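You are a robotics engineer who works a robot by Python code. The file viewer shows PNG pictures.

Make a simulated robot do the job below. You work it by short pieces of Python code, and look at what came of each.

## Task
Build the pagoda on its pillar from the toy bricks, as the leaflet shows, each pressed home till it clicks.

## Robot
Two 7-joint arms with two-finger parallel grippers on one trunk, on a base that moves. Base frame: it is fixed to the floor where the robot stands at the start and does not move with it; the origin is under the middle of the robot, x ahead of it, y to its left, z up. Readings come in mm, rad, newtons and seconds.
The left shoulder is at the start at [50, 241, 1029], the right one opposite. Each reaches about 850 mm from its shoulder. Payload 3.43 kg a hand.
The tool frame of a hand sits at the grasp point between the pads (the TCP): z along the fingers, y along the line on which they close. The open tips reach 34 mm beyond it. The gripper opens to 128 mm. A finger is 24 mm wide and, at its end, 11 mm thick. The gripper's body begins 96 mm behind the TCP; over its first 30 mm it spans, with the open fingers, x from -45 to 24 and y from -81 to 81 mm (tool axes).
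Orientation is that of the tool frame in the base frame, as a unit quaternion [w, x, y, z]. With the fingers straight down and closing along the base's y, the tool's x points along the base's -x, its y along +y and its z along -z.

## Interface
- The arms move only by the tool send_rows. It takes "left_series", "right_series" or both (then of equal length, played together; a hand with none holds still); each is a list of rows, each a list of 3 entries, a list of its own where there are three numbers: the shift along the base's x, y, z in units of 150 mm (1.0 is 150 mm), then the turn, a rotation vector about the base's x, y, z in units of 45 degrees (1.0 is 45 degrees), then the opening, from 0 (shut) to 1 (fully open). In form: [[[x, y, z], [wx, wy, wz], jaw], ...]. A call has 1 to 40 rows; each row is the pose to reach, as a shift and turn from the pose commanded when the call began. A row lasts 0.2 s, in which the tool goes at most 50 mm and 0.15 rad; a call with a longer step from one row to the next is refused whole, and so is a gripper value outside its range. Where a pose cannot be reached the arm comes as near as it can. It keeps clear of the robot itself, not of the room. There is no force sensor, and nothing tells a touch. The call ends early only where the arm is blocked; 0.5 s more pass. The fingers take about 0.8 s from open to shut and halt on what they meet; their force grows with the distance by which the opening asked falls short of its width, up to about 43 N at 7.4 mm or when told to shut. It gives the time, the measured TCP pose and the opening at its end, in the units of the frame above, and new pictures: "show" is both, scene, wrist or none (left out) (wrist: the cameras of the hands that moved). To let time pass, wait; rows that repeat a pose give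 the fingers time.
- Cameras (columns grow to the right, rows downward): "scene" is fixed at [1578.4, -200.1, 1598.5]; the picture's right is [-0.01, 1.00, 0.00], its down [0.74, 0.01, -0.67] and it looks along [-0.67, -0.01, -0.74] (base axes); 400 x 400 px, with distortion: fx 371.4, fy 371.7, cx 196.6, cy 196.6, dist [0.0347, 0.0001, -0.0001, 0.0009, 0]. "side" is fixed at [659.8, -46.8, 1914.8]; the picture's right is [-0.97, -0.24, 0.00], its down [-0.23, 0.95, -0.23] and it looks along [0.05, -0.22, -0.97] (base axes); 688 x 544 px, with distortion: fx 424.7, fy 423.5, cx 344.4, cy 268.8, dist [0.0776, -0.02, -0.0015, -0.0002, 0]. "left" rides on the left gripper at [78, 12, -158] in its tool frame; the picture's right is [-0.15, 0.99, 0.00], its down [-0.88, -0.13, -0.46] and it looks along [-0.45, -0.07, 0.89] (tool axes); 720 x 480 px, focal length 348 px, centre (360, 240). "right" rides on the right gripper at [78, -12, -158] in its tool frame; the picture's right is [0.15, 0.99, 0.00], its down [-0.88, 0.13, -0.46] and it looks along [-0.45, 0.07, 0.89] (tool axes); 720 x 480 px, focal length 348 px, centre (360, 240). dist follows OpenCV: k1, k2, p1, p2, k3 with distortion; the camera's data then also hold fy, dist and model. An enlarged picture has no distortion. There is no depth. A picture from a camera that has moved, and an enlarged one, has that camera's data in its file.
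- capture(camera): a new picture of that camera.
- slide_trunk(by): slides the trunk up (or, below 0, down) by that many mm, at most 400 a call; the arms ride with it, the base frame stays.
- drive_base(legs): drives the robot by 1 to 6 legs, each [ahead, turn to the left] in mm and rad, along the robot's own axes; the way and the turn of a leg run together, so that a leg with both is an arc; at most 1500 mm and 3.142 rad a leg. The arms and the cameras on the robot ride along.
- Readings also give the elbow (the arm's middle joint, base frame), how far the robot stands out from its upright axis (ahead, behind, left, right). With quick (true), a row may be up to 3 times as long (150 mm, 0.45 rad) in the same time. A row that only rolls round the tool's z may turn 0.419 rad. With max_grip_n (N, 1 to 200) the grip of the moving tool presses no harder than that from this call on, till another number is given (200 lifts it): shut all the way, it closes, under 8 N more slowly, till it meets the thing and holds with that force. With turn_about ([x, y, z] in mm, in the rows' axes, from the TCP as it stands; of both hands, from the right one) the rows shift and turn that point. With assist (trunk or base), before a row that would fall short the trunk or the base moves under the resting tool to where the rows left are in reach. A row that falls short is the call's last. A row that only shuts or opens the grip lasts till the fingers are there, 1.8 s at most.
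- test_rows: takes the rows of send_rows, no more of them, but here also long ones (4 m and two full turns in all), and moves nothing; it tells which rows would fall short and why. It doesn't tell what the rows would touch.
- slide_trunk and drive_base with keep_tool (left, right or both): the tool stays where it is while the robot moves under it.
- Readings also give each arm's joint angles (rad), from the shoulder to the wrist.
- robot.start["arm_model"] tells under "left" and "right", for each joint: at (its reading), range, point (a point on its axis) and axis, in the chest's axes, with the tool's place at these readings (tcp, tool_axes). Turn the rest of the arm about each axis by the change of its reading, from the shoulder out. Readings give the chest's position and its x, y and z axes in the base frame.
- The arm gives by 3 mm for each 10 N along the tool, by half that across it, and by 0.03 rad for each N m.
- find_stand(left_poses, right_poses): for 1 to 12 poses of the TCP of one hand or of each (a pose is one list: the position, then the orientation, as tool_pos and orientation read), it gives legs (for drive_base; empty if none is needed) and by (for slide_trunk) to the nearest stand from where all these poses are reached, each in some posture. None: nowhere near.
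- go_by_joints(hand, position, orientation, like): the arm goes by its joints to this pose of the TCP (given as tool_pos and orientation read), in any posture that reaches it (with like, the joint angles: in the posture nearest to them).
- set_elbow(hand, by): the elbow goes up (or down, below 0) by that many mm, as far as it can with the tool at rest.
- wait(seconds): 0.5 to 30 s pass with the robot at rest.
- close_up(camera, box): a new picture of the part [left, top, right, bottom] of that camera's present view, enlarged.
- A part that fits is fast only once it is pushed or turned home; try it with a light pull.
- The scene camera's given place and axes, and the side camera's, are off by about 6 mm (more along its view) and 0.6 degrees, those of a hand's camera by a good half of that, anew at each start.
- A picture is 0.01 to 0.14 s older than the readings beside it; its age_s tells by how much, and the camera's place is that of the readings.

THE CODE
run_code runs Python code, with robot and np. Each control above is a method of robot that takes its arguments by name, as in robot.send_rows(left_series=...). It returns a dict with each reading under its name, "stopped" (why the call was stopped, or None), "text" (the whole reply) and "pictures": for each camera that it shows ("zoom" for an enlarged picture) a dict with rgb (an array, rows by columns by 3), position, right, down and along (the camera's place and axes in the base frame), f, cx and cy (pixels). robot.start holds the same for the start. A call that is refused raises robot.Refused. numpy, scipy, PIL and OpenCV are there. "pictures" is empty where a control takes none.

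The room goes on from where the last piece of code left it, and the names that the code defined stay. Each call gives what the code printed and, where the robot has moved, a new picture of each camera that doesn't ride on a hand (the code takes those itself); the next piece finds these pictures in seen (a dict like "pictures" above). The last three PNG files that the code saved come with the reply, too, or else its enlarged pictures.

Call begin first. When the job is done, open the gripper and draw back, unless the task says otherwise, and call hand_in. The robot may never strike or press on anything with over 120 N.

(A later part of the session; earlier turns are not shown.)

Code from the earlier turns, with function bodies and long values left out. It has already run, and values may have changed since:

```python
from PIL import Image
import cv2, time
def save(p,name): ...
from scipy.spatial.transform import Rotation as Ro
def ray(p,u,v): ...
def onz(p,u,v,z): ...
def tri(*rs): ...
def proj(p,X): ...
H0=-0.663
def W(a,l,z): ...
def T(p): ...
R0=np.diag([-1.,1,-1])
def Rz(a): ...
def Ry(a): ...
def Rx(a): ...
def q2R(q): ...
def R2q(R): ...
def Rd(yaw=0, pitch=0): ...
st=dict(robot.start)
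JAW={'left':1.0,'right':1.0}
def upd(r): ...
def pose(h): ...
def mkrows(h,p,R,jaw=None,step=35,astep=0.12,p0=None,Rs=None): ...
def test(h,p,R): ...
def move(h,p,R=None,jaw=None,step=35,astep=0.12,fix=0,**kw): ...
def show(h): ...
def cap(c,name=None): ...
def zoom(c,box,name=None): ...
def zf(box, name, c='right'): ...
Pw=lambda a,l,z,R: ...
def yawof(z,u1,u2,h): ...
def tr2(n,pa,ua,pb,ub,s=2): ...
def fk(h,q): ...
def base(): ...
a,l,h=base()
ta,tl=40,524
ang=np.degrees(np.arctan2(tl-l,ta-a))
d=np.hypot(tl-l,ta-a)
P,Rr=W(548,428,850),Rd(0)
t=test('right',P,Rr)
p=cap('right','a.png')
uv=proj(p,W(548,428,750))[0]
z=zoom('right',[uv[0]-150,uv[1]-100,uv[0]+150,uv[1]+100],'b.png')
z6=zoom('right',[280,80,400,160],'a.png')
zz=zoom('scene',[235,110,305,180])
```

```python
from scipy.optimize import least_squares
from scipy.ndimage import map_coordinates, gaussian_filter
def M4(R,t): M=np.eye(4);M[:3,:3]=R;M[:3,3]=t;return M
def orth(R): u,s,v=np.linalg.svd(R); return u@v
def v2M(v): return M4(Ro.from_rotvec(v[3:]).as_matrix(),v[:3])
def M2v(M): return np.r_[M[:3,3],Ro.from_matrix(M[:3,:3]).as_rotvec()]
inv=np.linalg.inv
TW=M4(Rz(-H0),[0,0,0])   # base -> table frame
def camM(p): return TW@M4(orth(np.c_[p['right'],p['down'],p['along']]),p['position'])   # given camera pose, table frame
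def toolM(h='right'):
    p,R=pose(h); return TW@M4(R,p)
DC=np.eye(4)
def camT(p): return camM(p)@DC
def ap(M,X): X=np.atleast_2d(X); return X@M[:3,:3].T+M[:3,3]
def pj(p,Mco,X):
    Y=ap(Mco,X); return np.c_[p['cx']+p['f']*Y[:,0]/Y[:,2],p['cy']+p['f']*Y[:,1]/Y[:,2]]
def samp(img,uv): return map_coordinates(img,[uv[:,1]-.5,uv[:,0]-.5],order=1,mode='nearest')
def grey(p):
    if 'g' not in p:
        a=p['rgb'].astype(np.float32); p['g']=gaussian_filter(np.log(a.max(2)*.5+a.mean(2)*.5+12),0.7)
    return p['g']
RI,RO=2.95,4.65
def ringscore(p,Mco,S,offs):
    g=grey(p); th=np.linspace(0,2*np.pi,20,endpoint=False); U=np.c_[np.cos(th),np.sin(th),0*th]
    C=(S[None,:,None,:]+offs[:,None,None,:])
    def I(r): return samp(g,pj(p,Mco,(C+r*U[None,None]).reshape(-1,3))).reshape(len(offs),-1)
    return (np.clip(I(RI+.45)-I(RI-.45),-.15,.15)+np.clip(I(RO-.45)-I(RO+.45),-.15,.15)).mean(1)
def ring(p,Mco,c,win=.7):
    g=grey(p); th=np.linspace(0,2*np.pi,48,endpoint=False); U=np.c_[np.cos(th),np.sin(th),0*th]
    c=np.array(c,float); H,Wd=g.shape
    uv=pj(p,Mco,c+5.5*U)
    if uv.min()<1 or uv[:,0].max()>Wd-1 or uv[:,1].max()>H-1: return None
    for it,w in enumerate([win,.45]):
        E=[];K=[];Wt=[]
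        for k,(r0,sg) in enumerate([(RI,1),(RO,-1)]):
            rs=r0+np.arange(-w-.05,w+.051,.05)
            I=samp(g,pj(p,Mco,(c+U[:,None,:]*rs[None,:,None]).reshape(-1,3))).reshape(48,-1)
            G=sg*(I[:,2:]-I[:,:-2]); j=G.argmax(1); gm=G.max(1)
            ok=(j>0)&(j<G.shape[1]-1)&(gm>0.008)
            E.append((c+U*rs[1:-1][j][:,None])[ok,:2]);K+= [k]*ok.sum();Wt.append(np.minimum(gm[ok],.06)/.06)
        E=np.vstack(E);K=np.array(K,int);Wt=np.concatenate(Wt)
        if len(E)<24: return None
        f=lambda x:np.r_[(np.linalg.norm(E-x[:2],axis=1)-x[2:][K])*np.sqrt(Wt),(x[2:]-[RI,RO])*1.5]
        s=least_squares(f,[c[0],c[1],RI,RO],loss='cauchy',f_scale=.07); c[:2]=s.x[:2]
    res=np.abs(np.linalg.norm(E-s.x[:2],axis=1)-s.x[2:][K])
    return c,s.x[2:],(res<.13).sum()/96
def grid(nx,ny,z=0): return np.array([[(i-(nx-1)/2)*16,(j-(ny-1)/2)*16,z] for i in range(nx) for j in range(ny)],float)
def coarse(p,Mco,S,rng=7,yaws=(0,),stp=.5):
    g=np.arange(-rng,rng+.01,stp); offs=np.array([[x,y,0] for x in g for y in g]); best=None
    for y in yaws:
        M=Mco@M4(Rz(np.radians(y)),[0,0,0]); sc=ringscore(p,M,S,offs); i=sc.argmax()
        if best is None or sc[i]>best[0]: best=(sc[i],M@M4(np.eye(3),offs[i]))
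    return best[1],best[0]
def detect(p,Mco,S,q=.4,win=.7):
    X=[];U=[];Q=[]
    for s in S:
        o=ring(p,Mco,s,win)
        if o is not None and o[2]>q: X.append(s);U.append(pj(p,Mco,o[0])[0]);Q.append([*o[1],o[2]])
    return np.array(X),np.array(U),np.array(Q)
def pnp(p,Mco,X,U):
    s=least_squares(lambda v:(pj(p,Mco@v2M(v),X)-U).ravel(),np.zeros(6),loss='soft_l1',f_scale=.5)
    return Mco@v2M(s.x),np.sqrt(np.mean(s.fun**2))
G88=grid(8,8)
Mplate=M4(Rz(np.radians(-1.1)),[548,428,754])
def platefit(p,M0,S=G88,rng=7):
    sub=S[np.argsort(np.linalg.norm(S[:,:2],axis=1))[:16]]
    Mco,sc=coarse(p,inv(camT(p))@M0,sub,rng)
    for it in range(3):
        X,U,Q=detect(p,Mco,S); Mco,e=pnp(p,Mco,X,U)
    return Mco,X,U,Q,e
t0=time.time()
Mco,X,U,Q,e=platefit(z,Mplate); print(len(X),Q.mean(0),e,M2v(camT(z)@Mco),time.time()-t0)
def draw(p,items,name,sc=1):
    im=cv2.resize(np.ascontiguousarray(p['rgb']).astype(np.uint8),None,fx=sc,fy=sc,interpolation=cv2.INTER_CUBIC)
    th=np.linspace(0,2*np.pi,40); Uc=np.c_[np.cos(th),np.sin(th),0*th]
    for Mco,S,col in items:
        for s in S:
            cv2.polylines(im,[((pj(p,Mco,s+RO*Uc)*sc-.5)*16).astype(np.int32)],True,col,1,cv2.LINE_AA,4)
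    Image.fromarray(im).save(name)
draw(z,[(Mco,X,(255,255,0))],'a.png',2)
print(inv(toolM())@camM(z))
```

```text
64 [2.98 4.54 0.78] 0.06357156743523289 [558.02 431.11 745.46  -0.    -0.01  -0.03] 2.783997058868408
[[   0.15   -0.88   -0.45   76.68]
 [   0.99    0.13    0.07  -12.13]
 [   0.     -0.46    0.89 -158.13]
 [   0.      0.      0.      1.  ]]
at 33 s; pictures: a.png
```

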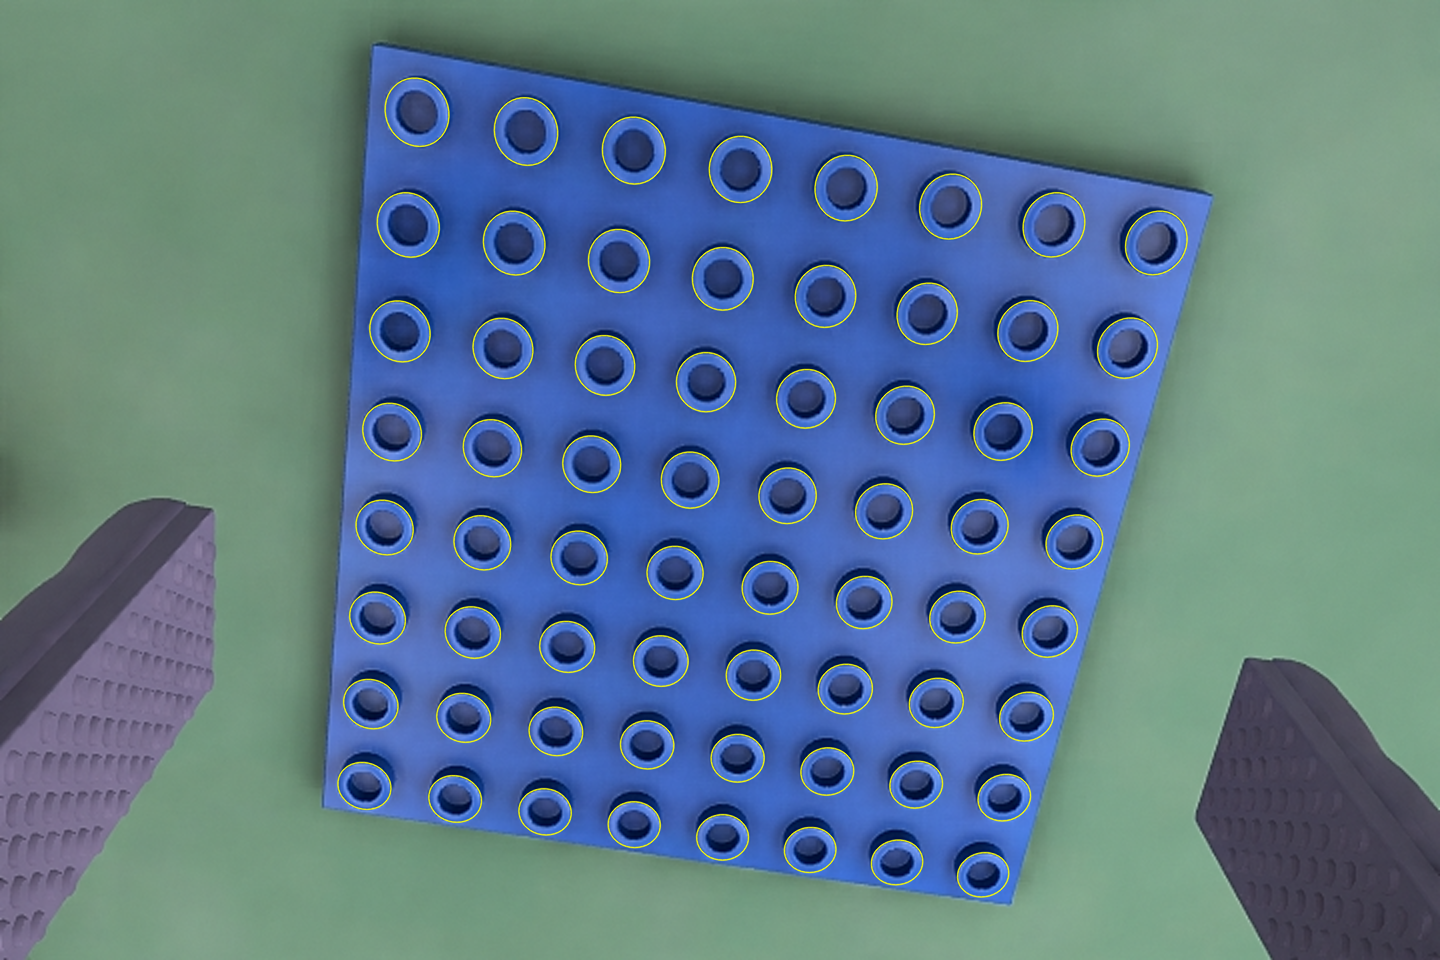

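```python
RI,RO=2.98,4.55
Mplate=camT(z)@Mco
def zoomon(Xs,margin=8,name=None,c='right',maxz=6,ref=None):
    # enlarged picture round the table-frame points Xs
    Mc=toolM(c)@MOUNT@DC
    uv=pj(dict(cx=360,cy=240,f=347.5),inv(Mc),Xs)
    lo=uv.min(0)-margin;hi=uv.max(0)+margin; cen=(lo+hi)/2
    w=max(hi[0]-lo[0],(hi[1]-lo[1])*1.5,720/maxz); w=min(720,int(np.ceil(w/6)*6)); h=w*2//3
    l=int(np.clip(round(cen[0]-w/2),0,720-w)); t=int(np.clip(round(cen[1]-h/2),0,480-h))
    return zoom(c,[l,t,l+w,t+h],name)
MOUNT=inv(toolM())@camM(z)
views=[(z,toolM(),dict(st))]
def Rfull(yaw,pitch,roll=0): return Rd(yaw,pitch)@Rx(np.radians(roll))
cal=[(556,430,815,0,0,0),(556,430,900,0,0,0),(556,430,830,-45,0,0),(556,430,830,-85,0,0),(556,430,840,-40,18,0),(540,430,840,0,20,0),(575,430,840,0,-18,0),(556,430,840,0,0,15),(556,430,840,0,0,-15),(556,430,830,40,0,0),(556,430,830,75,0,0),(590,400,830,20,0,0),(556,430,815,0,0,0)]
for c in cal:
    P,Rr=W(*c[:3]),Rfull(*c[3:])
    t=test('right',P,Rr)
    if 'short' in t: print(c,t); continue
    move('right',P,Rr)
    zz=zoomon(ap(Mplate,G88),12); views.append((zz,toolM(),dict(st)))
    print(c,T(pose('right')[0]),st['right_joint angles'])
```

```text
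(556, 430, 815, 0, 0, 0) [555.7  430.28 814.6 ] [1.585, 0.785, -1.78, 1.995, -1.641, 1.389, -1.761]
(556, 430, 900, 0, 0, 0) [556.79 428.72 899.9 ] [1.752, 0.805, -1.686, 2.019, -1.454, 1.527, -1.765]
(556, 430, 830, -45, 0, 0) [555.68 431.28 830.3 ] [1.651, 0.782, -1.801, 2.016, -1.599, 1.391, -0.956]
(556, 430, 830, -85, 0, 0) [555.58 429.29 831.1 ] [1.628, 0.794, -1.775, 2.016, -1.604, 1.403, -0.267]
(556, 430, 840, -40, 18, 0) [556.35 430.41 840.2 ] [1.733, 0.628, -1.89, 2.126, -1.794, 1.536, -0.775]
(540, 430, 840, 0, 20, 0) [540.46 429.16 838.9 ] [1.761, 0.785, -1.972, 2.349, -2.021, 1.354, -1.335]
(575, 430, 840, 0, -18, 0) [574.37 429.76 840.  ] [1.658, 0.67, -1.838, 1.63, -1.227, 1.499, -2.073]
(556, 430, 840, 0, 0, 15) [555.6  431.21 841.8 ] [1.789, 0.546, -1.96, 1.913, -1.513, 1.511, -1.653]
(556, 430, 840, 0, 0, -15) [556.73 429.44 838.6 ] [1.695, 0.979, -1.871, 2.073, -1.518, 1.121, -1.908]
(556, 430, 830, 40, 0, 0) [555.15 429.35 830.6 ] [1.738, 0.757, -1.918, 2.002, -1.548, 1.318, -2.456]
(556, 430, 830, 75, 0, 0) right hand would fall short: row 6 (row 6: joint 7 at its end (1 is at the shoulder); short by 0.0 mm and 0.052 rad; another posture of the arm reaches the last pose; with assist the robot looks for a place from which the rows are in reach)
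(590, 400, 830, 20, 0, 0) [590.04 400.76 827.8 ] [1.726, 0.829, -1.916, 1.915, -1.545, 1.314, -2.255]
(556, 430, 815, 0, 0, 0) [555.5  429.87 816.3 ] [1.717, 0.754, -1.941, 2.004, -1.59, 1.283, -1.745]
at 50 s; pictures: scene, side, 105_zoom.png, 109_zoom.png, 112_zoom.png
```

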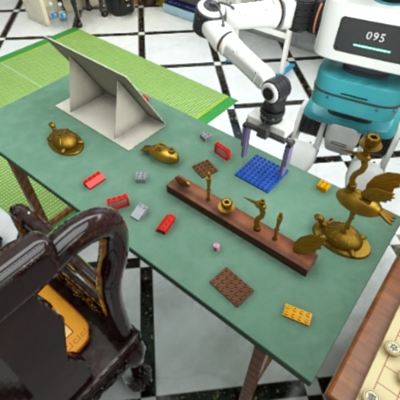

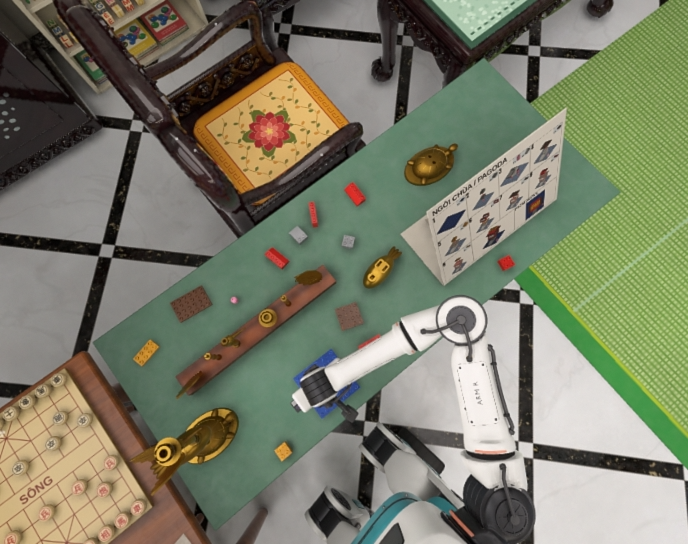

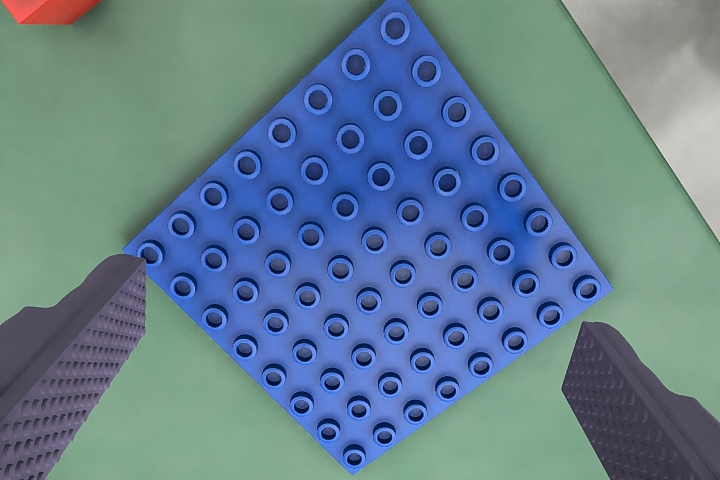

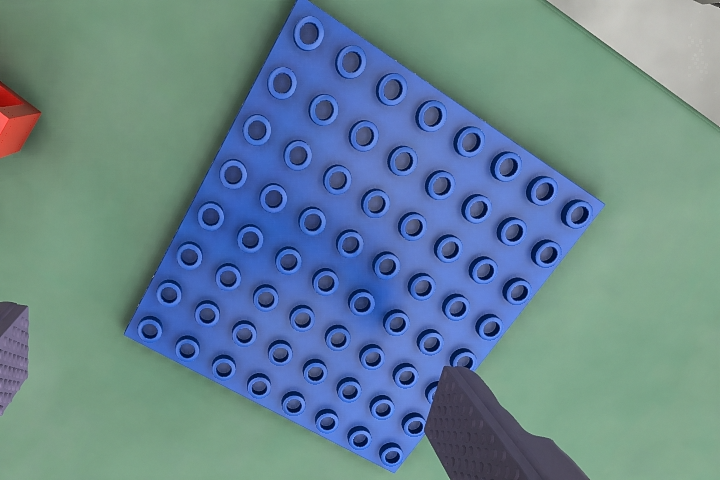

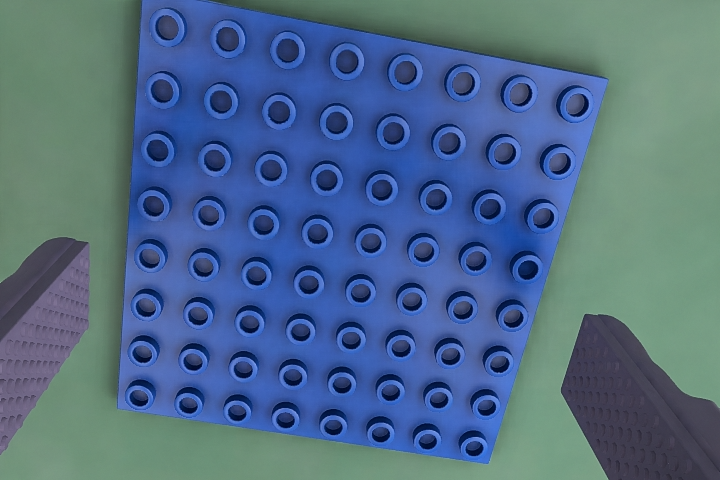

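```python
np.set_printoptions(precision=3,suppress=True,linewidth=170)
fits=[]
for zz,Mt,s in views:
    Mco,X,U,Q,e=platefit(zz,Mplate); fits.append(Mco)
    print(len(X),round(e,3),M2v(camT(zz)@Mco),'mount',M2v(inv(MOUNT)@inv(Mt)@camM(zz)))
```

```text
64 0.063 [558.025 431.108 745.443  -0.004  -0.007  -0.025] mount [ 0.  0. -0. -0. -0.  0.]
64 0.072 [555.885 431.526 745.29   -0.003  -0.009  -0.021] mount [-1.354 -1.664 -0.588 -0.003  0.004 -0.003]
64 0.064 [557.465 431.436 746.397  -0.002  -0.009  -0.023] mount [ 0.956 -0.277 -1.801  0.     0.002  0.001]
64 0.064 [555.689 426.362 746.219  -0.009  -0.003  -0.023] mount [-1.049 -0.381 -0.886 -0.001  0.001 -0.003]
64 0.056 [553.539 424.478 745.648  -0.007   0.003  -0.027] mount [ 0.658  0.232  0.76  -0.001  0.003 -0.001]
64 0.06 [557.487 425.891 747.463  -0.006  -0.004  -0.025] mount [-0.86   0.086  1.06  -0.     0.002 -0.   ]
64 0.066 [558.579 430.567 748.344  -0.002  -0.007  -0.024] mount [ 0.109 -0.742 -1.305 -0.002  0.001 -0.002]
64 0.063 [555.613 432.382 744.793  -0.007  -0.004  -0.022] mount [ 1.504 -0.461 -1.292 -0.001  0.002  0.   ]
64 0.063 [558.037 430.513 745.101  -0.003  -0.008  -0.023] mount [ 0.573 -0.455  1.516 -0.002  0.002  0.   ]
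64 0.074 [557.623 432.13  746.268  -0.002  -0.006  -0.026] mount [-0.662  0.095 -1.492 -0.     0.002  0.002]
64 0.078 [556.296 433.907 746.629   0.001  -0.01   -0.023] mount [-0.723  0.438 -0.99  -0.     0.002  0.001]
63 0.078 [558.696 432.102 746.534  -0.001  -0.01   -0.023] mount [-1.246  0.655 -1.78   0.001  0.    -0.001]
64 0.071 [556.405 431.891 746.563  -0.003  -0.007  -0.023] mount [ 0.793 -0.095 -1.036  0.     0.004 -0.   ]
at 50 s; pictures: none, as the robot has not moved
```

```python
dm=np.mean([M2v(inv(MOUNT)@inv(Mt)@camM(zz)) for zz,Mt,s in views],0); MOUNT=MOUNT@v2M(dm); print(MOUNT)
def calib(src,scale=False):
    def f(x):
        Dm=v2M(x[:6]); Mp=M4(Rz(x[9]),x[6:9]); out=[]
        for (zz,Mt,s),Mco in zip(views,fits):
            Mc=Mco.copy(); Mc[:3,3]*=(1+x[10]) if scale else 1
            true_tool=Mp@inv(Mc)@inv(MOUNT@Dm)
            for sname in src:
                rd=Mt if sname=='t' else camM(zz)@inv(MOUNT)
                v=M2v(inv(true_tool)@rd); out.append(np.r_[v[:3]/.6,v[3:]/.0015])
        return np.r_[np.concatenate(out),x[10]*(0 if scale else 1e3)]
    s=least_squares(f,np.r_[np.zeros(6),557,430,746,-.023,0]); 
    cov=inv(s.jac.T@s.jac)
    print(src,'x',s.x,'\n sd',np.sqrt(np.diag(cov)),'\n rms',np.sqrt((s.fun[:-1].reshape(-1,6)**2).mean(0))*np.r_[[.6]*3,[1.5]*3])
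    return s.x
calib('t');calib('c');calib('tc',True);xc=calib('tc')
```

```text
[[   0.147   -0.88    -0.451   77.109]
 [   0.989    0.131    0.067  -12.289]
 [  -0.      -0.456    0.89  -158.581]
 [   0.       0.       0.       1.   ]]
t x [ -1.021  -1.277  -6.189   0.007   0.007  -0.004 551.849 431.033 750.417  -0.017   0.   ] 
 sd [0.399 0.536 0.816 0.    0.001 0.002 0.329 0.339 0.916 0.002 0.001] 
 rms [0.516 0.507 0.527 1.122 1.829 1.59 ]
c x [ -1.699  -1.43   -6.028   0.007   0.007  -0.003 551.807 430.232 750.211  -0.017   0.   ] 
 sd [0.399 0.536 0.816 0.    0.001 0.002 0.329 0.339 0.916 0.002 0.001] 
 rms [0.66  0.779 0.515 0.95  1.418 1.304]
tc x [ -1.384  -1.306  -7.019   0.007   0.007  -0.004 551.787 430.635 750.042  -0.017   0.004] 
 sd [0.284 0.383 1.176 0.    0.001 0.001 0.237 0.24  0.716 0.002 0.005] 
 rms [0.59  0.646 0.563 1.041 1.636 1.454]
tc x [ -1.36   -1.354  -6.108   0.007   0.007  -0.004 551.828 430.632 750.314  -0.017   0.   ] 
 sd [0.282 0.379 0.577 0.    0.001 0.001 0.232 0.24  0.648 0.002 0.001] 
 rms [0.6   0.658 0.547 1.041 1.636 1.454]
at 50 s; pictures: none, as the robot has not moved
```

```python
DC=v2M(xc[:6]); TC=MOUNT@DC
Mplate=M4(Rz(xc[9]),xc[6:9])
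def rel(d=(0,0,0),rv=(0,0,0),jaw=None,step=35,astep=.12,n=None,hold=0,h='right',**kw):
    # shift d and turn rv (rad), both in table axes, from the commanded pose
    dw=Rz(H0)@np.array(d,float); rw=Rz(H0)@np.array(rv,float)
    n=n or int(max(1,np.ceil(np.linalg.norm(dw)/step),np.ceil(np.linalg.norm(rw)/astep)))
    if jaw is not None: JAW[h]=jaw
    rows=[[list(map(float,dw*(i/n)/150)),list(map(float,rw*(i/n)/(np.pi/4))),float(JAW[h])] for i in range(1,n+1)]
    rows+=[rows[-1]]*hold
    r=upd(robot.send_rows(**{h+'_series':rows},**kw))
    global CMD
    if h=='right': CMD=M4(Ro.from_rotvec(rv).as_matrix()@CMD[:3,:3],CMD[:3,3]+np.array(d,float))
    return r
def vistool(S=None,name=None):
    S=G88 if S is None else S
    zz=zoomon(ap(Mplate,S),14,name)
    Mco,X,U,Q,e=platefit(zz,Mplate,S,rng=4)
    return Mplate@inv(Mco)@inv(TC)
def dv(A,B): return np.r_[A[:3,3]-B[:3,3],np.degrees(Ro.from_matrix(A[:3,:3]@B[:3,:3].T).as_rotvec())]
CMD=vistool(); print(dv(CMD,M4(R0,[556,430,815])))
for d in [(0.5,0,0),(0.5,0,0),(-0.5,0,0),(0,0.5,0),(0,0.5,0),(0,-1,0),(0,0,-10),(0,0,-10),(0,0,20),(0,0,0)]:
    rel(d); V=vistool(); print(d,'vis-cmd',dv(V,CMD),'read-vis',dv(toolM(),V))
```

```text
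[-0.045  0.433  1.139 -0.112 -0.134  0.19 ]
(0.5, 0, 0) vis-cmd [-0.519  0.114  0.079 -0.012 -0.     0.062] read-vis [-0.415 -0.534  0.081 -0.056 -0.049  0.032]
(0.5, 0, 0) vis-cmd [ 0.248 -0.081  0.123  0.017  0.036  0.071] read-vis [ 0.266 -0.721  1.038 -0.084 -0.086  0.023]
(-0.5, 0, 0) vis-cmd [ 0.482 -0.09   0.102  0.009  0.005  0.095] read-vis [ 0.453 -0.774  0.958 -0.077 -0.055 -0.001]
(0, 0.5, 0) vis-cmd [ 0.484 -0.613  0.117  0.01   0.015  0.098] read-vis [ 0.451 -0.751  1.044 -0.078 -0.065 -0.005]
(0, 0.5, 0) vis-cmd [-0.074 -0.444  0.165  0.011 -0.007  0.079] read-vis [ 0.216  0.245 -0.205 -0.078 -0.043  0.015]
(0, -1, 0) vis-cmd [ 0.374 -0.01   0.108 -0.01  -0.012  0.098] read-vis [-0.079 -0.846  1.152 -0.057 -0.038 -0.004]
(0, 0, -10) vis-cmd [ 0.795 -0.317  0.433 -0.021  0.017  0.08 ] read-vis [-1.369 -0.076  0.828 -0.047 -0.066  0.014]
(0, 0, -10) vis-cmd [-1.241  3.387 -0.051  0.018 -0.046  0.264] read-vis [ 1.93  -3.936 -0.288 -0.085 -0.004 -0.171]
Traceback (most recent call last):
  File "code24", line 62, in pnp
    s=least_squares(lambda v:(pj(p,Mco@v2M(v),X)-U).ravel(),np.zeros(6),loss='soft_l1',f_scale=.5)
  File "code24", line 62, in <lambda>
    s=least_squares(lambda v:(pj(p,Mco@v2M(v),X)-U).ravel(),np.zeros(6),loss='soft_l1',f_scale=.5)
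                              ~~^^^^^^^^^^^^^^^^
  File "code24", line 17, in pj
    Y=ap(Mco,X); return np.c_[p['cx']+p['f']*Y[:,0]/Y[:,2],p['cy']+p['f']*Y[:,1]/Y[:,2]]
  File "code24", line 15, in ap
    def ap(M,X): X=np.atleast_2d(X); return X@M[:3,:3].T+M[:3,3]
                                            ~^~~~~~~~~~~
ValueError: matmul: Input operand 1 has a mismatch in its core dimension 0, with gufunc signature (n?,k),(k,m?)->(n?,m?) (size 3 is different from 0)
at 55 s; pictures: scene, side, 128_zoom.png, 130_zoom.png, 132_zoom.png
```

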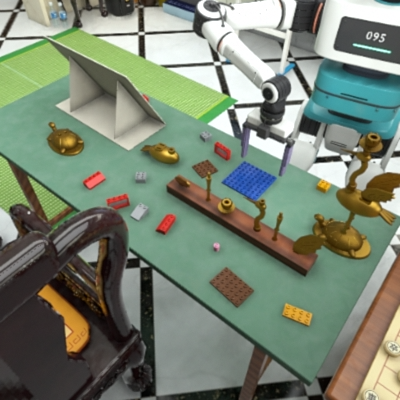

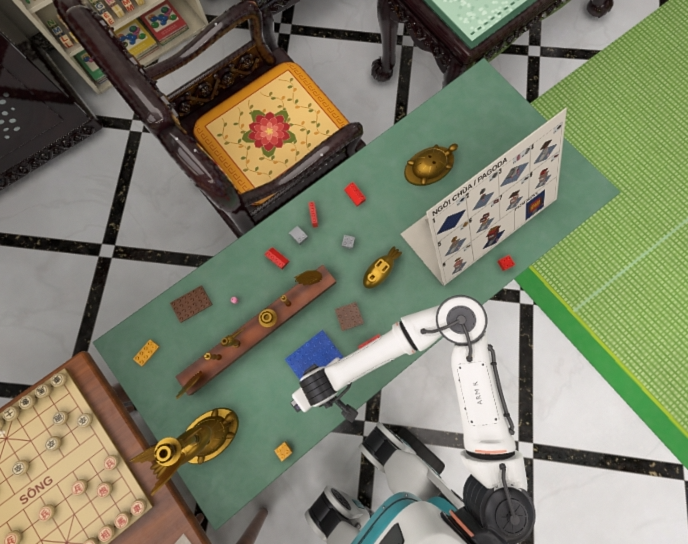

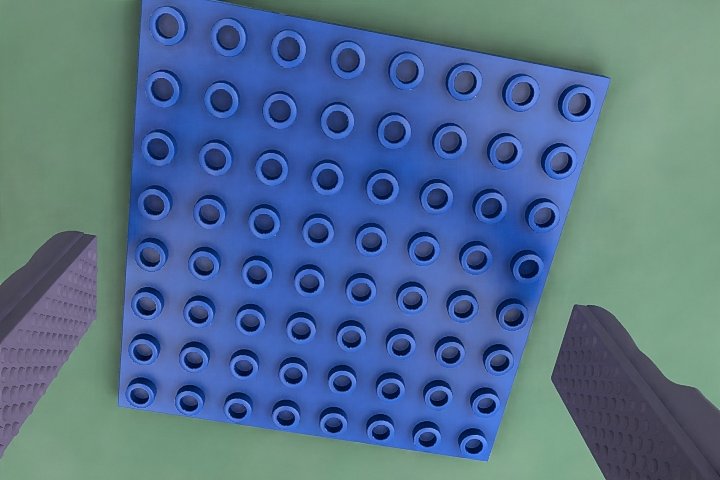

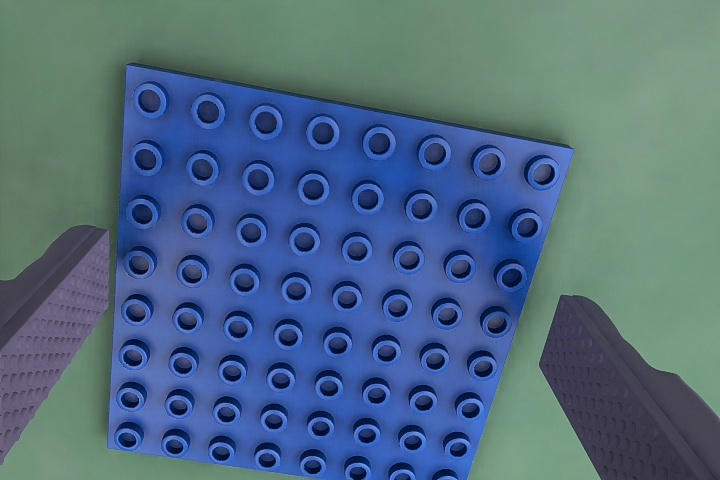

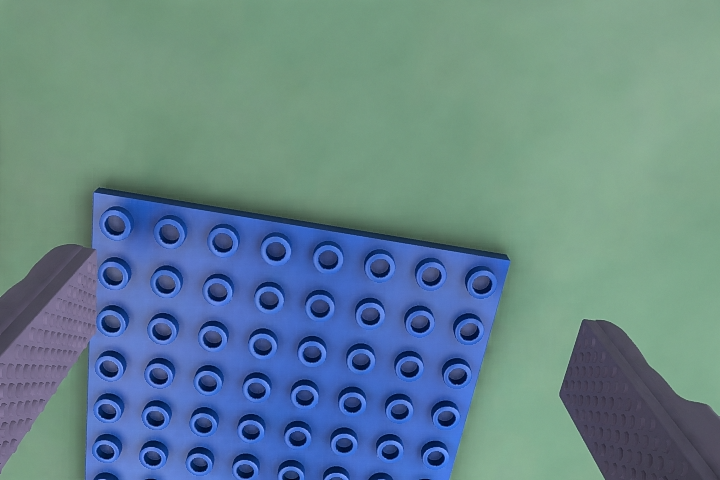

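```python
print(T(pose('right')[0]),st['clock'])
rel((30,-10,50))
def findplate(name=None):
    p=cap('right',name); a=p['rgb'].astype(int); m=((a[...,2]-a[...,0]>50)&(a[...,2]-a[...,1]>35)).astype(np.uint8)
    n,lab,stt,cen=cv2.connectedComponentsWithStats(m); k=1+stt[1:,4].argmax(); vv,uu=np.nonzero(lab==k)
    P=unproj(p,np.c_[uu,vv]+.5,747)
    (cx,cy),(w,h),ang=cv2.minAreaRect(P[:,:2].astype(np.float32)); return cx,cy,w,h,(ang+45)%90-45
def unproj(p,uv,z,Mc=None):
    Mc=camT(p) if Mc is None else Mc; uv=np.atleast_2d(np.array(uv,float))
    d=np.c_[(uv[:,0]-p['cx'])/p['f'],(uv[:,1]-p['cy'])/p['f'],np.ones(len(uv))]@Mc[:3,:3].T
    return Mc[:3,3]+d*((z-Mc[2,3])/d[:,2])[:,None]
print(findplate())
upd(robot.wait(seconds=3))
print(findplate('a.png'))
```

```text
[557.371 430.569 817.4  ] 54.6
(606.1604614257812, 416.9402770996094, 126.9765396118164, 127.39179229736328, -0.45587158203125)
(606.1355590820312, 416.9662170410156, 126.91378021240234, 127.17183685302734, -0.5434951782226562)
at 58 s; pictures: scene, side, a.png
```

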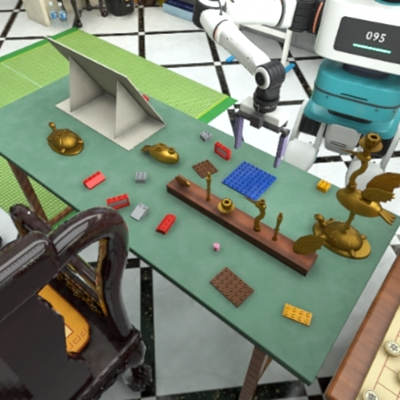

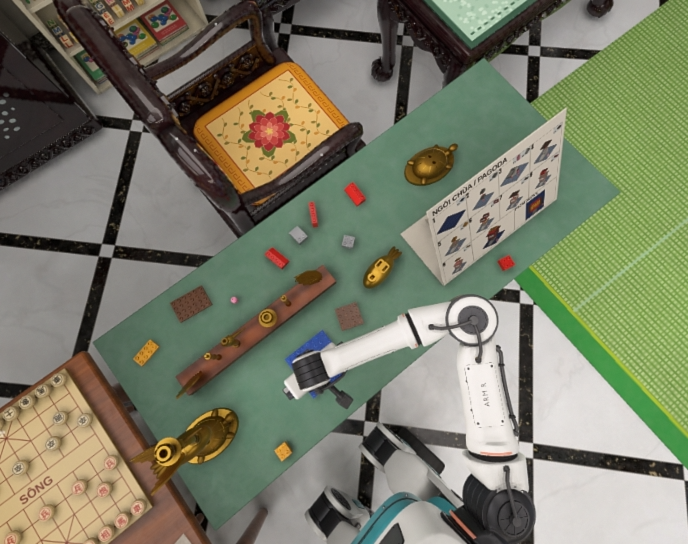

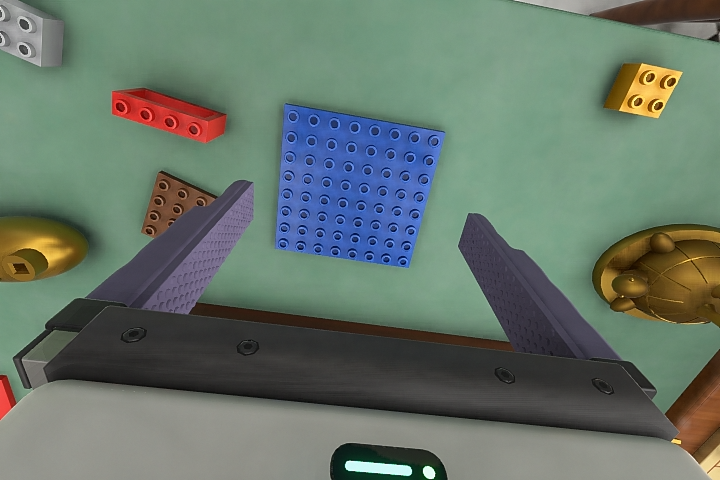

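```python
def Rt(yaw=0,pitch=0,roll=0): return Rz(np.radians(yaw))@R0@Ry(-np.radians(pitch))@Rx(np.radians(roll))
def sync(g=1.0):
    global CMD
    Mt=toolM(); e=dv(Mt,CMD)
    CMD=M4(Ro.from_rotvec(np.radians(e[3:])*g).as_matrix()@CMD[:3,:3],CMD[:3,3]+g*e[:3])
def rowsto(P,R,step=35,astep=.12):
    d=np.array(P,float)-CMD[:3,3]; rv=Ro.from_matrix(R@CMD[:3,:3].T).as_rotvec(); return d,rv
def tst(P,R):
    d,rv=rowsto(P,R); dw=Rz(H0)@d; rw=Rz(H0)@rv
    n=int(max(1,np.ceil(np.linalg.norm(dw)/35),np.ceil(np.linalg.norm(rw)/.12)))
    return robot.test_rows(right_series=[[list(map(float,dw*(i/n)/150)),list(map(float,rw*(i/n)/(np.pi/4))),float(JAW['right'])] for i in range(1,n+1)])['text']
def go(P,R=None,check=True,free=True,**kw):
    R=CMD[:3,:3] if R is None else R
    if check:
        t=tst(P,R)
        if 'every row is in reach' not in t: raise RuntimeError(t)
    d,rv=rowsto(P,R); r=rel(d,rv,**kw)
    if r.get('stopped'): sync(); raise RuntimeError('stopped: '+str(r['stopped']))
    e=dv(toolM(),CMD)
    if free:
        if np.abs(e[:3]).max()>3 or np.abs(e[3:]).max()>1: print('large reading gap',e)
        sync(.15)
    return r
def status(): print('cmd',CMD[:3,3],'read-cmd',dv(toolM(),CMD),'w',st['right_width'],'j',st['right_joint angles'],'elbow',T(st['right_elbow']).round(),'chest z',st['chest position'][2])
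def fit3(p,M0,S,rng=7,yaws=(0,),Mc=None,q=.4,minn=None):
    # x,y,yaw of a level part whose stud tops are at known height
    Mc=camT(p) if Mc is None else Mc
    sub=S[np.argsort(np.linalg.norm(S[:,:2],axis=1))[:12]]
    Mco,sc=coarse(p,inv(Mc)@M0,sub,rng,yaws)
    for it in range(3):
        X,U,Q=detect(p,Mco,S,q)
        if len(X)<(minn or min(2,len(S))): raise RuntimeError('few studs %d'%len(X))
        f=lambda v:np.r_[(pj(p,Mco@M4(Rz(v[2]),[v[0],v[1],0]),X)-U).ravel(),v[2]*1e-3]
        s=least_squares(f,np.zeros(3),loss='soft_l1',f_scale=1); Mco=Mco@M4(Rz(s.x[2]),[s.x[0],s.x[1],0])
    return Mc@Mco,dict(n=len(X),rms=round(float(np.sqrt(np.mean(s.fun[:-1]**2))),2),sc=round(float(sc),3),X=X,U=U,Q=Q,Mco=Mco)
def pp(M): 
    e=Ro.from_matrix(M[:3,:3]).as_euler('ZYX',degrees=True); return '[%.2f %.2f %.2f] yaw %.2f pitch %.2f roll %.2f'%(*M[:3,3],*e)
Mplate=M4(Rz(np.radians(-.5)),[606,417,750.3])
zz=zoomon(ap(Mplate,G88),14); Mco,X,U,Q,e=platefit(zz,Mplate,rng=4); print(pp(camT(zz)@Mco),len(X),e)
G22=grid(2,2)
go([532,173,850],Rt(-14)); status()
g1=zoomon([[524,172,760]],30,'a.png')
M,inf=fit3(g1,M4(Rz(np.radians(-14.4)),[524,172,763.1]),G22,rng=10); print(pp(M),inf['n'],inf['rms'],inf['Q'])
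Mg1=M
go([560,165,840],Rt(-14,25)); status()
g2=zoomon([M[:3,3]-[0,0,10]],30,'b.png')
M2,inf2=fit3(g2,M,G22,rng=10); print(pp(M2),inf2['n'],inf2['rms'])
```

```text
[606.75 416.92 749.50] yaw -0.48 pitch -0.10 roll 0.08 64 0.06444226204896514
cmd [532.063 172.78  850.06 ] read-cmd [ 0.354 -1.247  0.34   0.211 -0.055 -0.057] w 127.9 j [1.834, 1.599, -1.901, 2.084, -1.607, 1.51, -2.243] elbow [ 282.    3. 1103.] chest z 1106.8
[522.28 175.68 763.10] yaw -15.62 pitch 0.00 roll 0.00 4 0.26 [[2.942 4.58  1.   ]
 [2.936 4.561 0.969]
 [2.959 4.55  0.938]
 [2.961 4.546 0.917]]
cmd [559.927 165.138 840.06 ] read-cmd [-0.415  0.783  0.34  -0.202  0.236  0.177] w 127.9 j [1.845, 1.758, -2.033, 2.334, -2.128, 1.253, -2.053] elbow [ 234.   -1. 1088.] chest z 1107.9
[522.73 175.46 763.10] yaw -15.60 pitch 0.00 roll 0.00 4 0.38
at 62 s; pictures: scene, side, a.png, b.png
```

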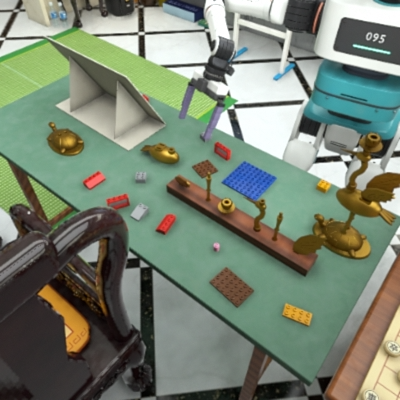

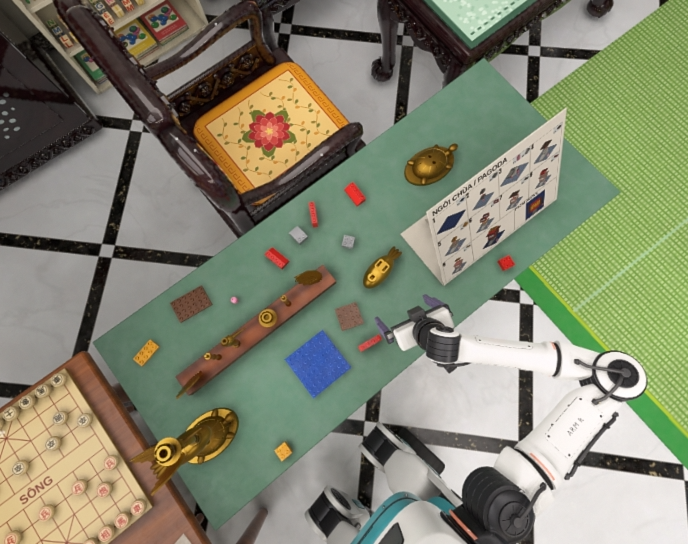

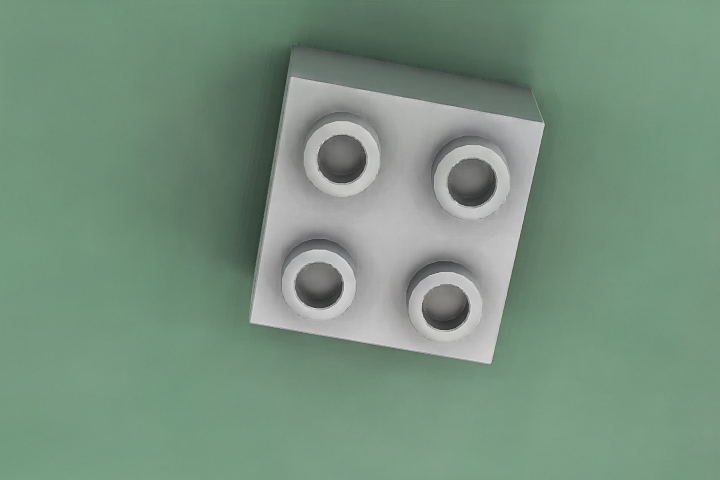

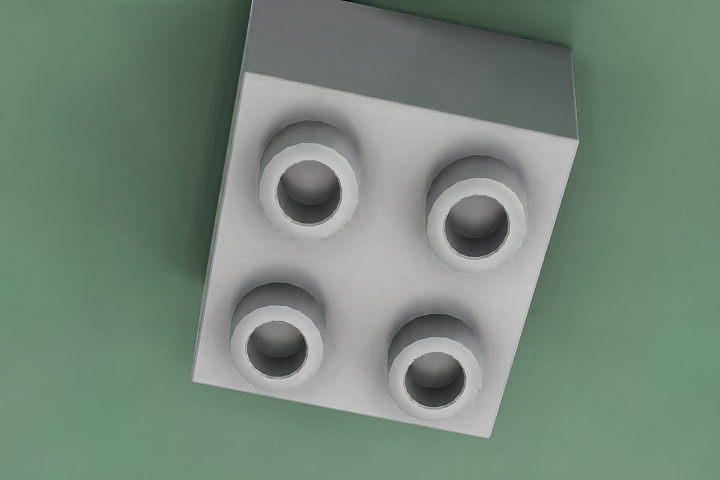

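```python
Mco=inf2['Mco']
obs=np.array([(246.5,71.5),(578.5,140.5),(490,437.5),(192.5,381.5),(570.5,46.5)])
def f(x):
    w,hs,H=x; return (pj(g2,Mco,np.array([[-w,-w,-hs],[-w,w,-hs],[w,w,-hs],[w,-w,-hs],[-w,w,-hs-H]]))-obs).ravel()
s=least_squares(f,[15.8,4.5,19.2]); print(s.x,s.fun)
Mco=inf['Mco']
obs=np.array([(290.5,77.5),(544,123.5),(491.5,363.5),(250,322.5),(531,87.5)])
def f(x):
    w,hs,H=x; return (pj(g1,Mco,np.array([[-w,-w,-hs],[-w,w,-hs],[w,w,-hs],[w,-w,-hs],[-w,w,-hs-H]]))-obs).ravel()
s=least_squares(f,[15.8,4.5,19.2]); print(s.x,s.fun)
go([522.5,175.6,840],Rt(-15.6))
rel(jaw=50/128,hold=4); status()
zf_=zoom('right',[285,150,435,250]); w=st['right_width']/2
im=np.ascontiguousarray(zf_['rgb']).copy()
for sy in(-1,1):
    uv=pj(zf_,inv(TC),np.array([[12,sy*w,0],[12,sy*w,34],[-12,sy*w,34],[-12,sy*w,0]]))
    cv2.polylines(im,[((uv-.5)*16).astype(np.int32)],False,(255,255,0),1,cv2.LINE_AA,4)
Image.fromarray(im).resize((1440,960),Image.LANCZOS).save('a.png')
```

```text
[15.732  4.209 19.698] [-1.653 -0.026 -0.442  0.011 -1.433  0.474 -0.618 -0.69  -0.45   0.038]
[15.595  4.088 19.905] [ 0.045 -0.478  0.127  0.153 -1.098  0.475 -0.502 -0.143 -0.501  0.19 ]
cmd [522.585 175.494 840.165] read-cmd [ 0.221 -0.427  0.735 -0.25  -0.184  0.222] w 50.1 j [1.848, 1.616, -1.951, 2.126, -1.639, 1.489, -2.189] elbow [ 279.    3. 1100.] chest z 1107.9
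at 65 s; pictures: scene, side, a.png
```

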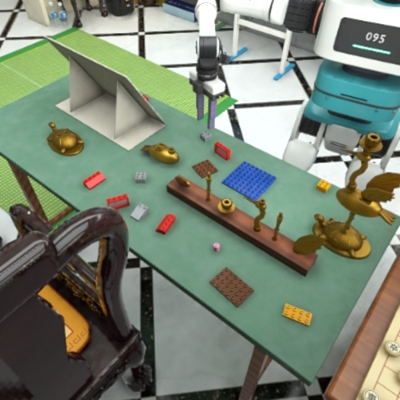

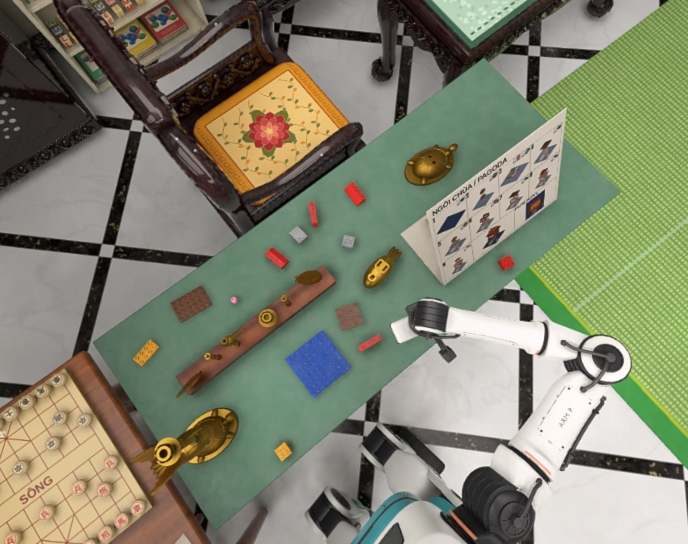

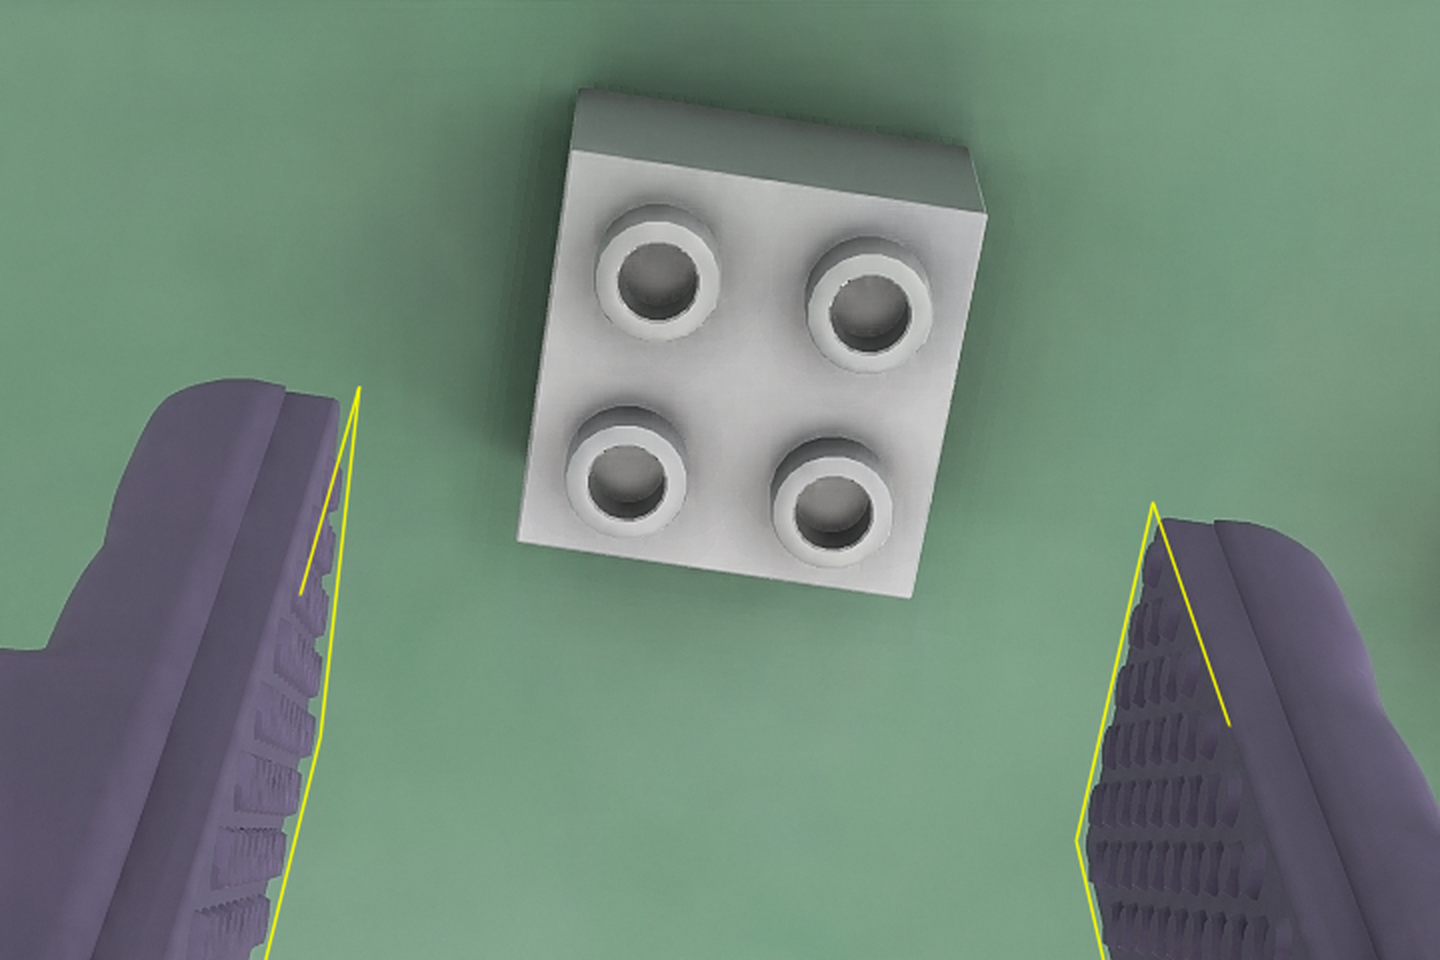

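```python
ZT=739.5; HS=4.4; HB=19.2; HP=6.4
def yaw_of(M): return float(np.degrees(np.arctan2(M[1,0],M[0,0])))
def look(M0,S,rng=5,yaws=(0,),name=None,margin=30,q=.4):
    p=zoomon(ap(M0,S),margin)
    M,inf=fit3(p,M0,S,rng,yaws,q=q); inf['p']=p
    inf['tool']=camM(p)@inv(MOUNT)
    if name: draw(p,[(inf['Mco'],inf['X'],(255,255,0))],name)
    return M,inf
go([522.5,175.6,806],Rt(-15.6),step=20)
M,inf=look(Mg1,G22); print(pp(M),inf['n'],inf['rms'],'in tool',pp(inv(inf['tool'])@M))
e=M[:2,3]-inf['tool'][:2,3]; print('lateral',e, 'z',inf['tool'][2,3],CMD[2,3])
if np.linalg.norm(e)<3:
    rel((e[0],e[1],781.5-CMD[2,3]),step=10); status()
    M,inf=look(M,G22,name='a.png'); print(pp(M),'in tool',pp(inv(inf['tool'])@M))
    Mf,e_=pnp(inf['p'],inf['Mco'],inf['X'],inf['U']); print('free',pp(TC@Mf),e_)
```

```text
[523.42 175.44 763.10] yaw -15.63 pitch 0.00 roll 0.00 4 0.21 in tool [0.68 1.29 42.46] yaw -179.83 pitch -0.13 roll -179.86
lateral [-0.241  1.295] z 805.568607157404 806.0300000000001
cmd [522.342 176.768 781.5  ] read-cmd [ 0.095 -1.228  0.4   -0.172 -0.133  0.214] w 50.1 j [1.717, 1.571, -2.033, 2.087, -1.733, 1.299, -2.166] elbow [ 288.    5. 1102.] chest z 1107.9
[522.83 177.16 763.10] yaw -15.68 pitch 0.00 roll 0.00 in tool [-0.90 0.78 19.72] yaw -179.81 pitch -0.15 roll -179.96
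free [-0.54 0.71 18.91] yaw -179.78 pitch -0.15 roll 179.90 0.05328025123702763
at 67 s; pictures: scene, side, a.png
```

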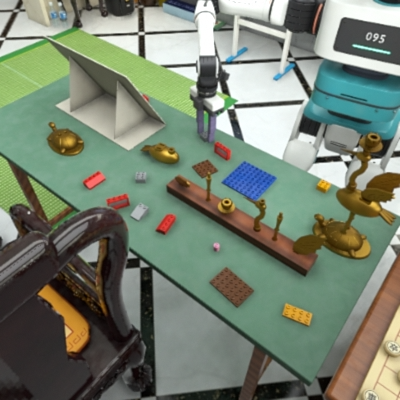

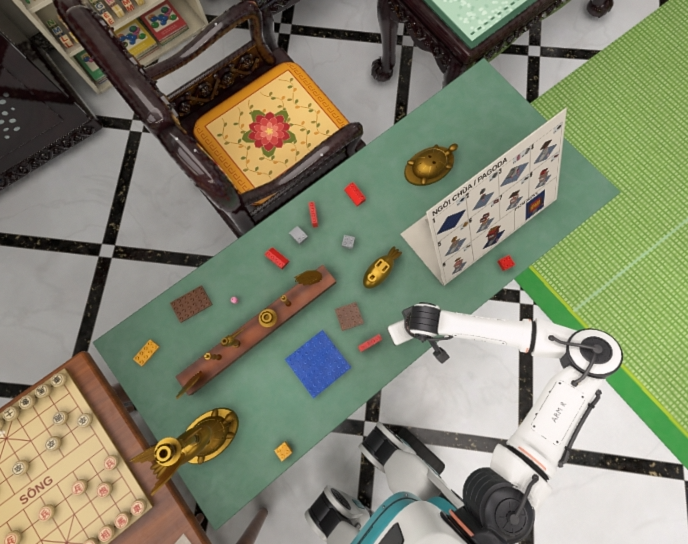

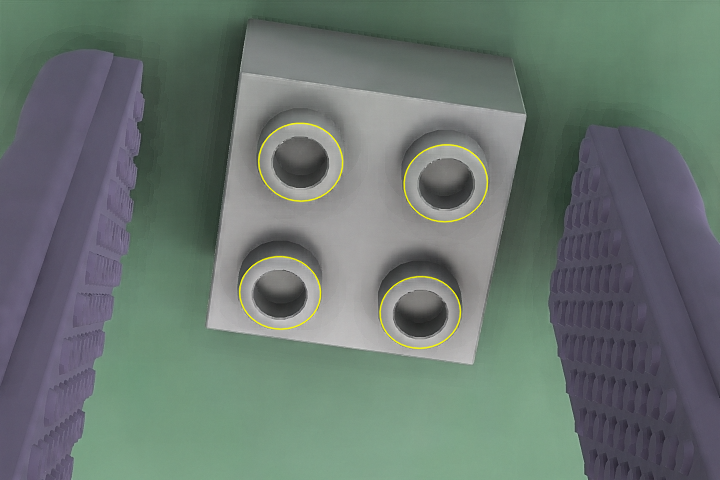

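```python
def inhand(B0,S,name=None,rng=2.5,q=.4,prior=(3,3,1.5,.02,.02,.05),margin=30):
    # B0: guess of the part's stud-top frame in the tool frame
    p=zoomon(ap(toolM()@B0,S),margin)
    Mco,sc=coarse(p,inv(TC)@B0,S[np.argsort(np.linalg.norm(S[:,:2],axis=1))[:12]],rng,(0,),.4)
    M0=inv(TC)@B0
    for it in range(3):
        X,U,Q=detect(p,Mco,S,q)
        if len(X)<1: raise RuntimeError('no studs')
        f=lambda v:np.r_[(pj(p,M0@v2M(v),X)-U).ravel()/.2,v/np.array(prior)]
        s=least_squares(f,M2v(inv(M0)@Mco)); Mco=M0@v2M(s.x)
    if name: draw(p,[(Mco,X,(255,255,0))],name)
    B=TC@Mco
    print('inhand',pp(M4(R0,[0,0,0])@B),'n',len(X),'rms %.2f'%(np.sqrt(np.mean(s.fun[:-6]**2))*.2),'w',st['right_width'])
    return B
B=TC@Mf
rel(jaw=0,hold=1); status()
B=inhand(B,G22)
rel((0,0,60),step=20); B=inhand(B,G22,'a.png')
```

```text
cmd [522.342 176.768 781.5  ] read-cmd [ 0.471 -1.061 -0.1   -0.172 -0.133  0.214] w 30.2 j [1.716, 1.569, -2.033, 2.086, -1.733, 1.297, -2.164] elbow [ 290.    4. 1101.] chest z 1107.9
inhand [0.09 -0.27 -18.31] yaw -0.20 pitch 0.28 roll -0.01 n 4 rms 0.04 w 30.2
inhand [0.14 -0.28 -18.46] yaw -0.20 pitch 0.17 roll 0.00 n 4 rms 0.05 w 30.2
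at 69 s; pictures: scene, side, a.png
```

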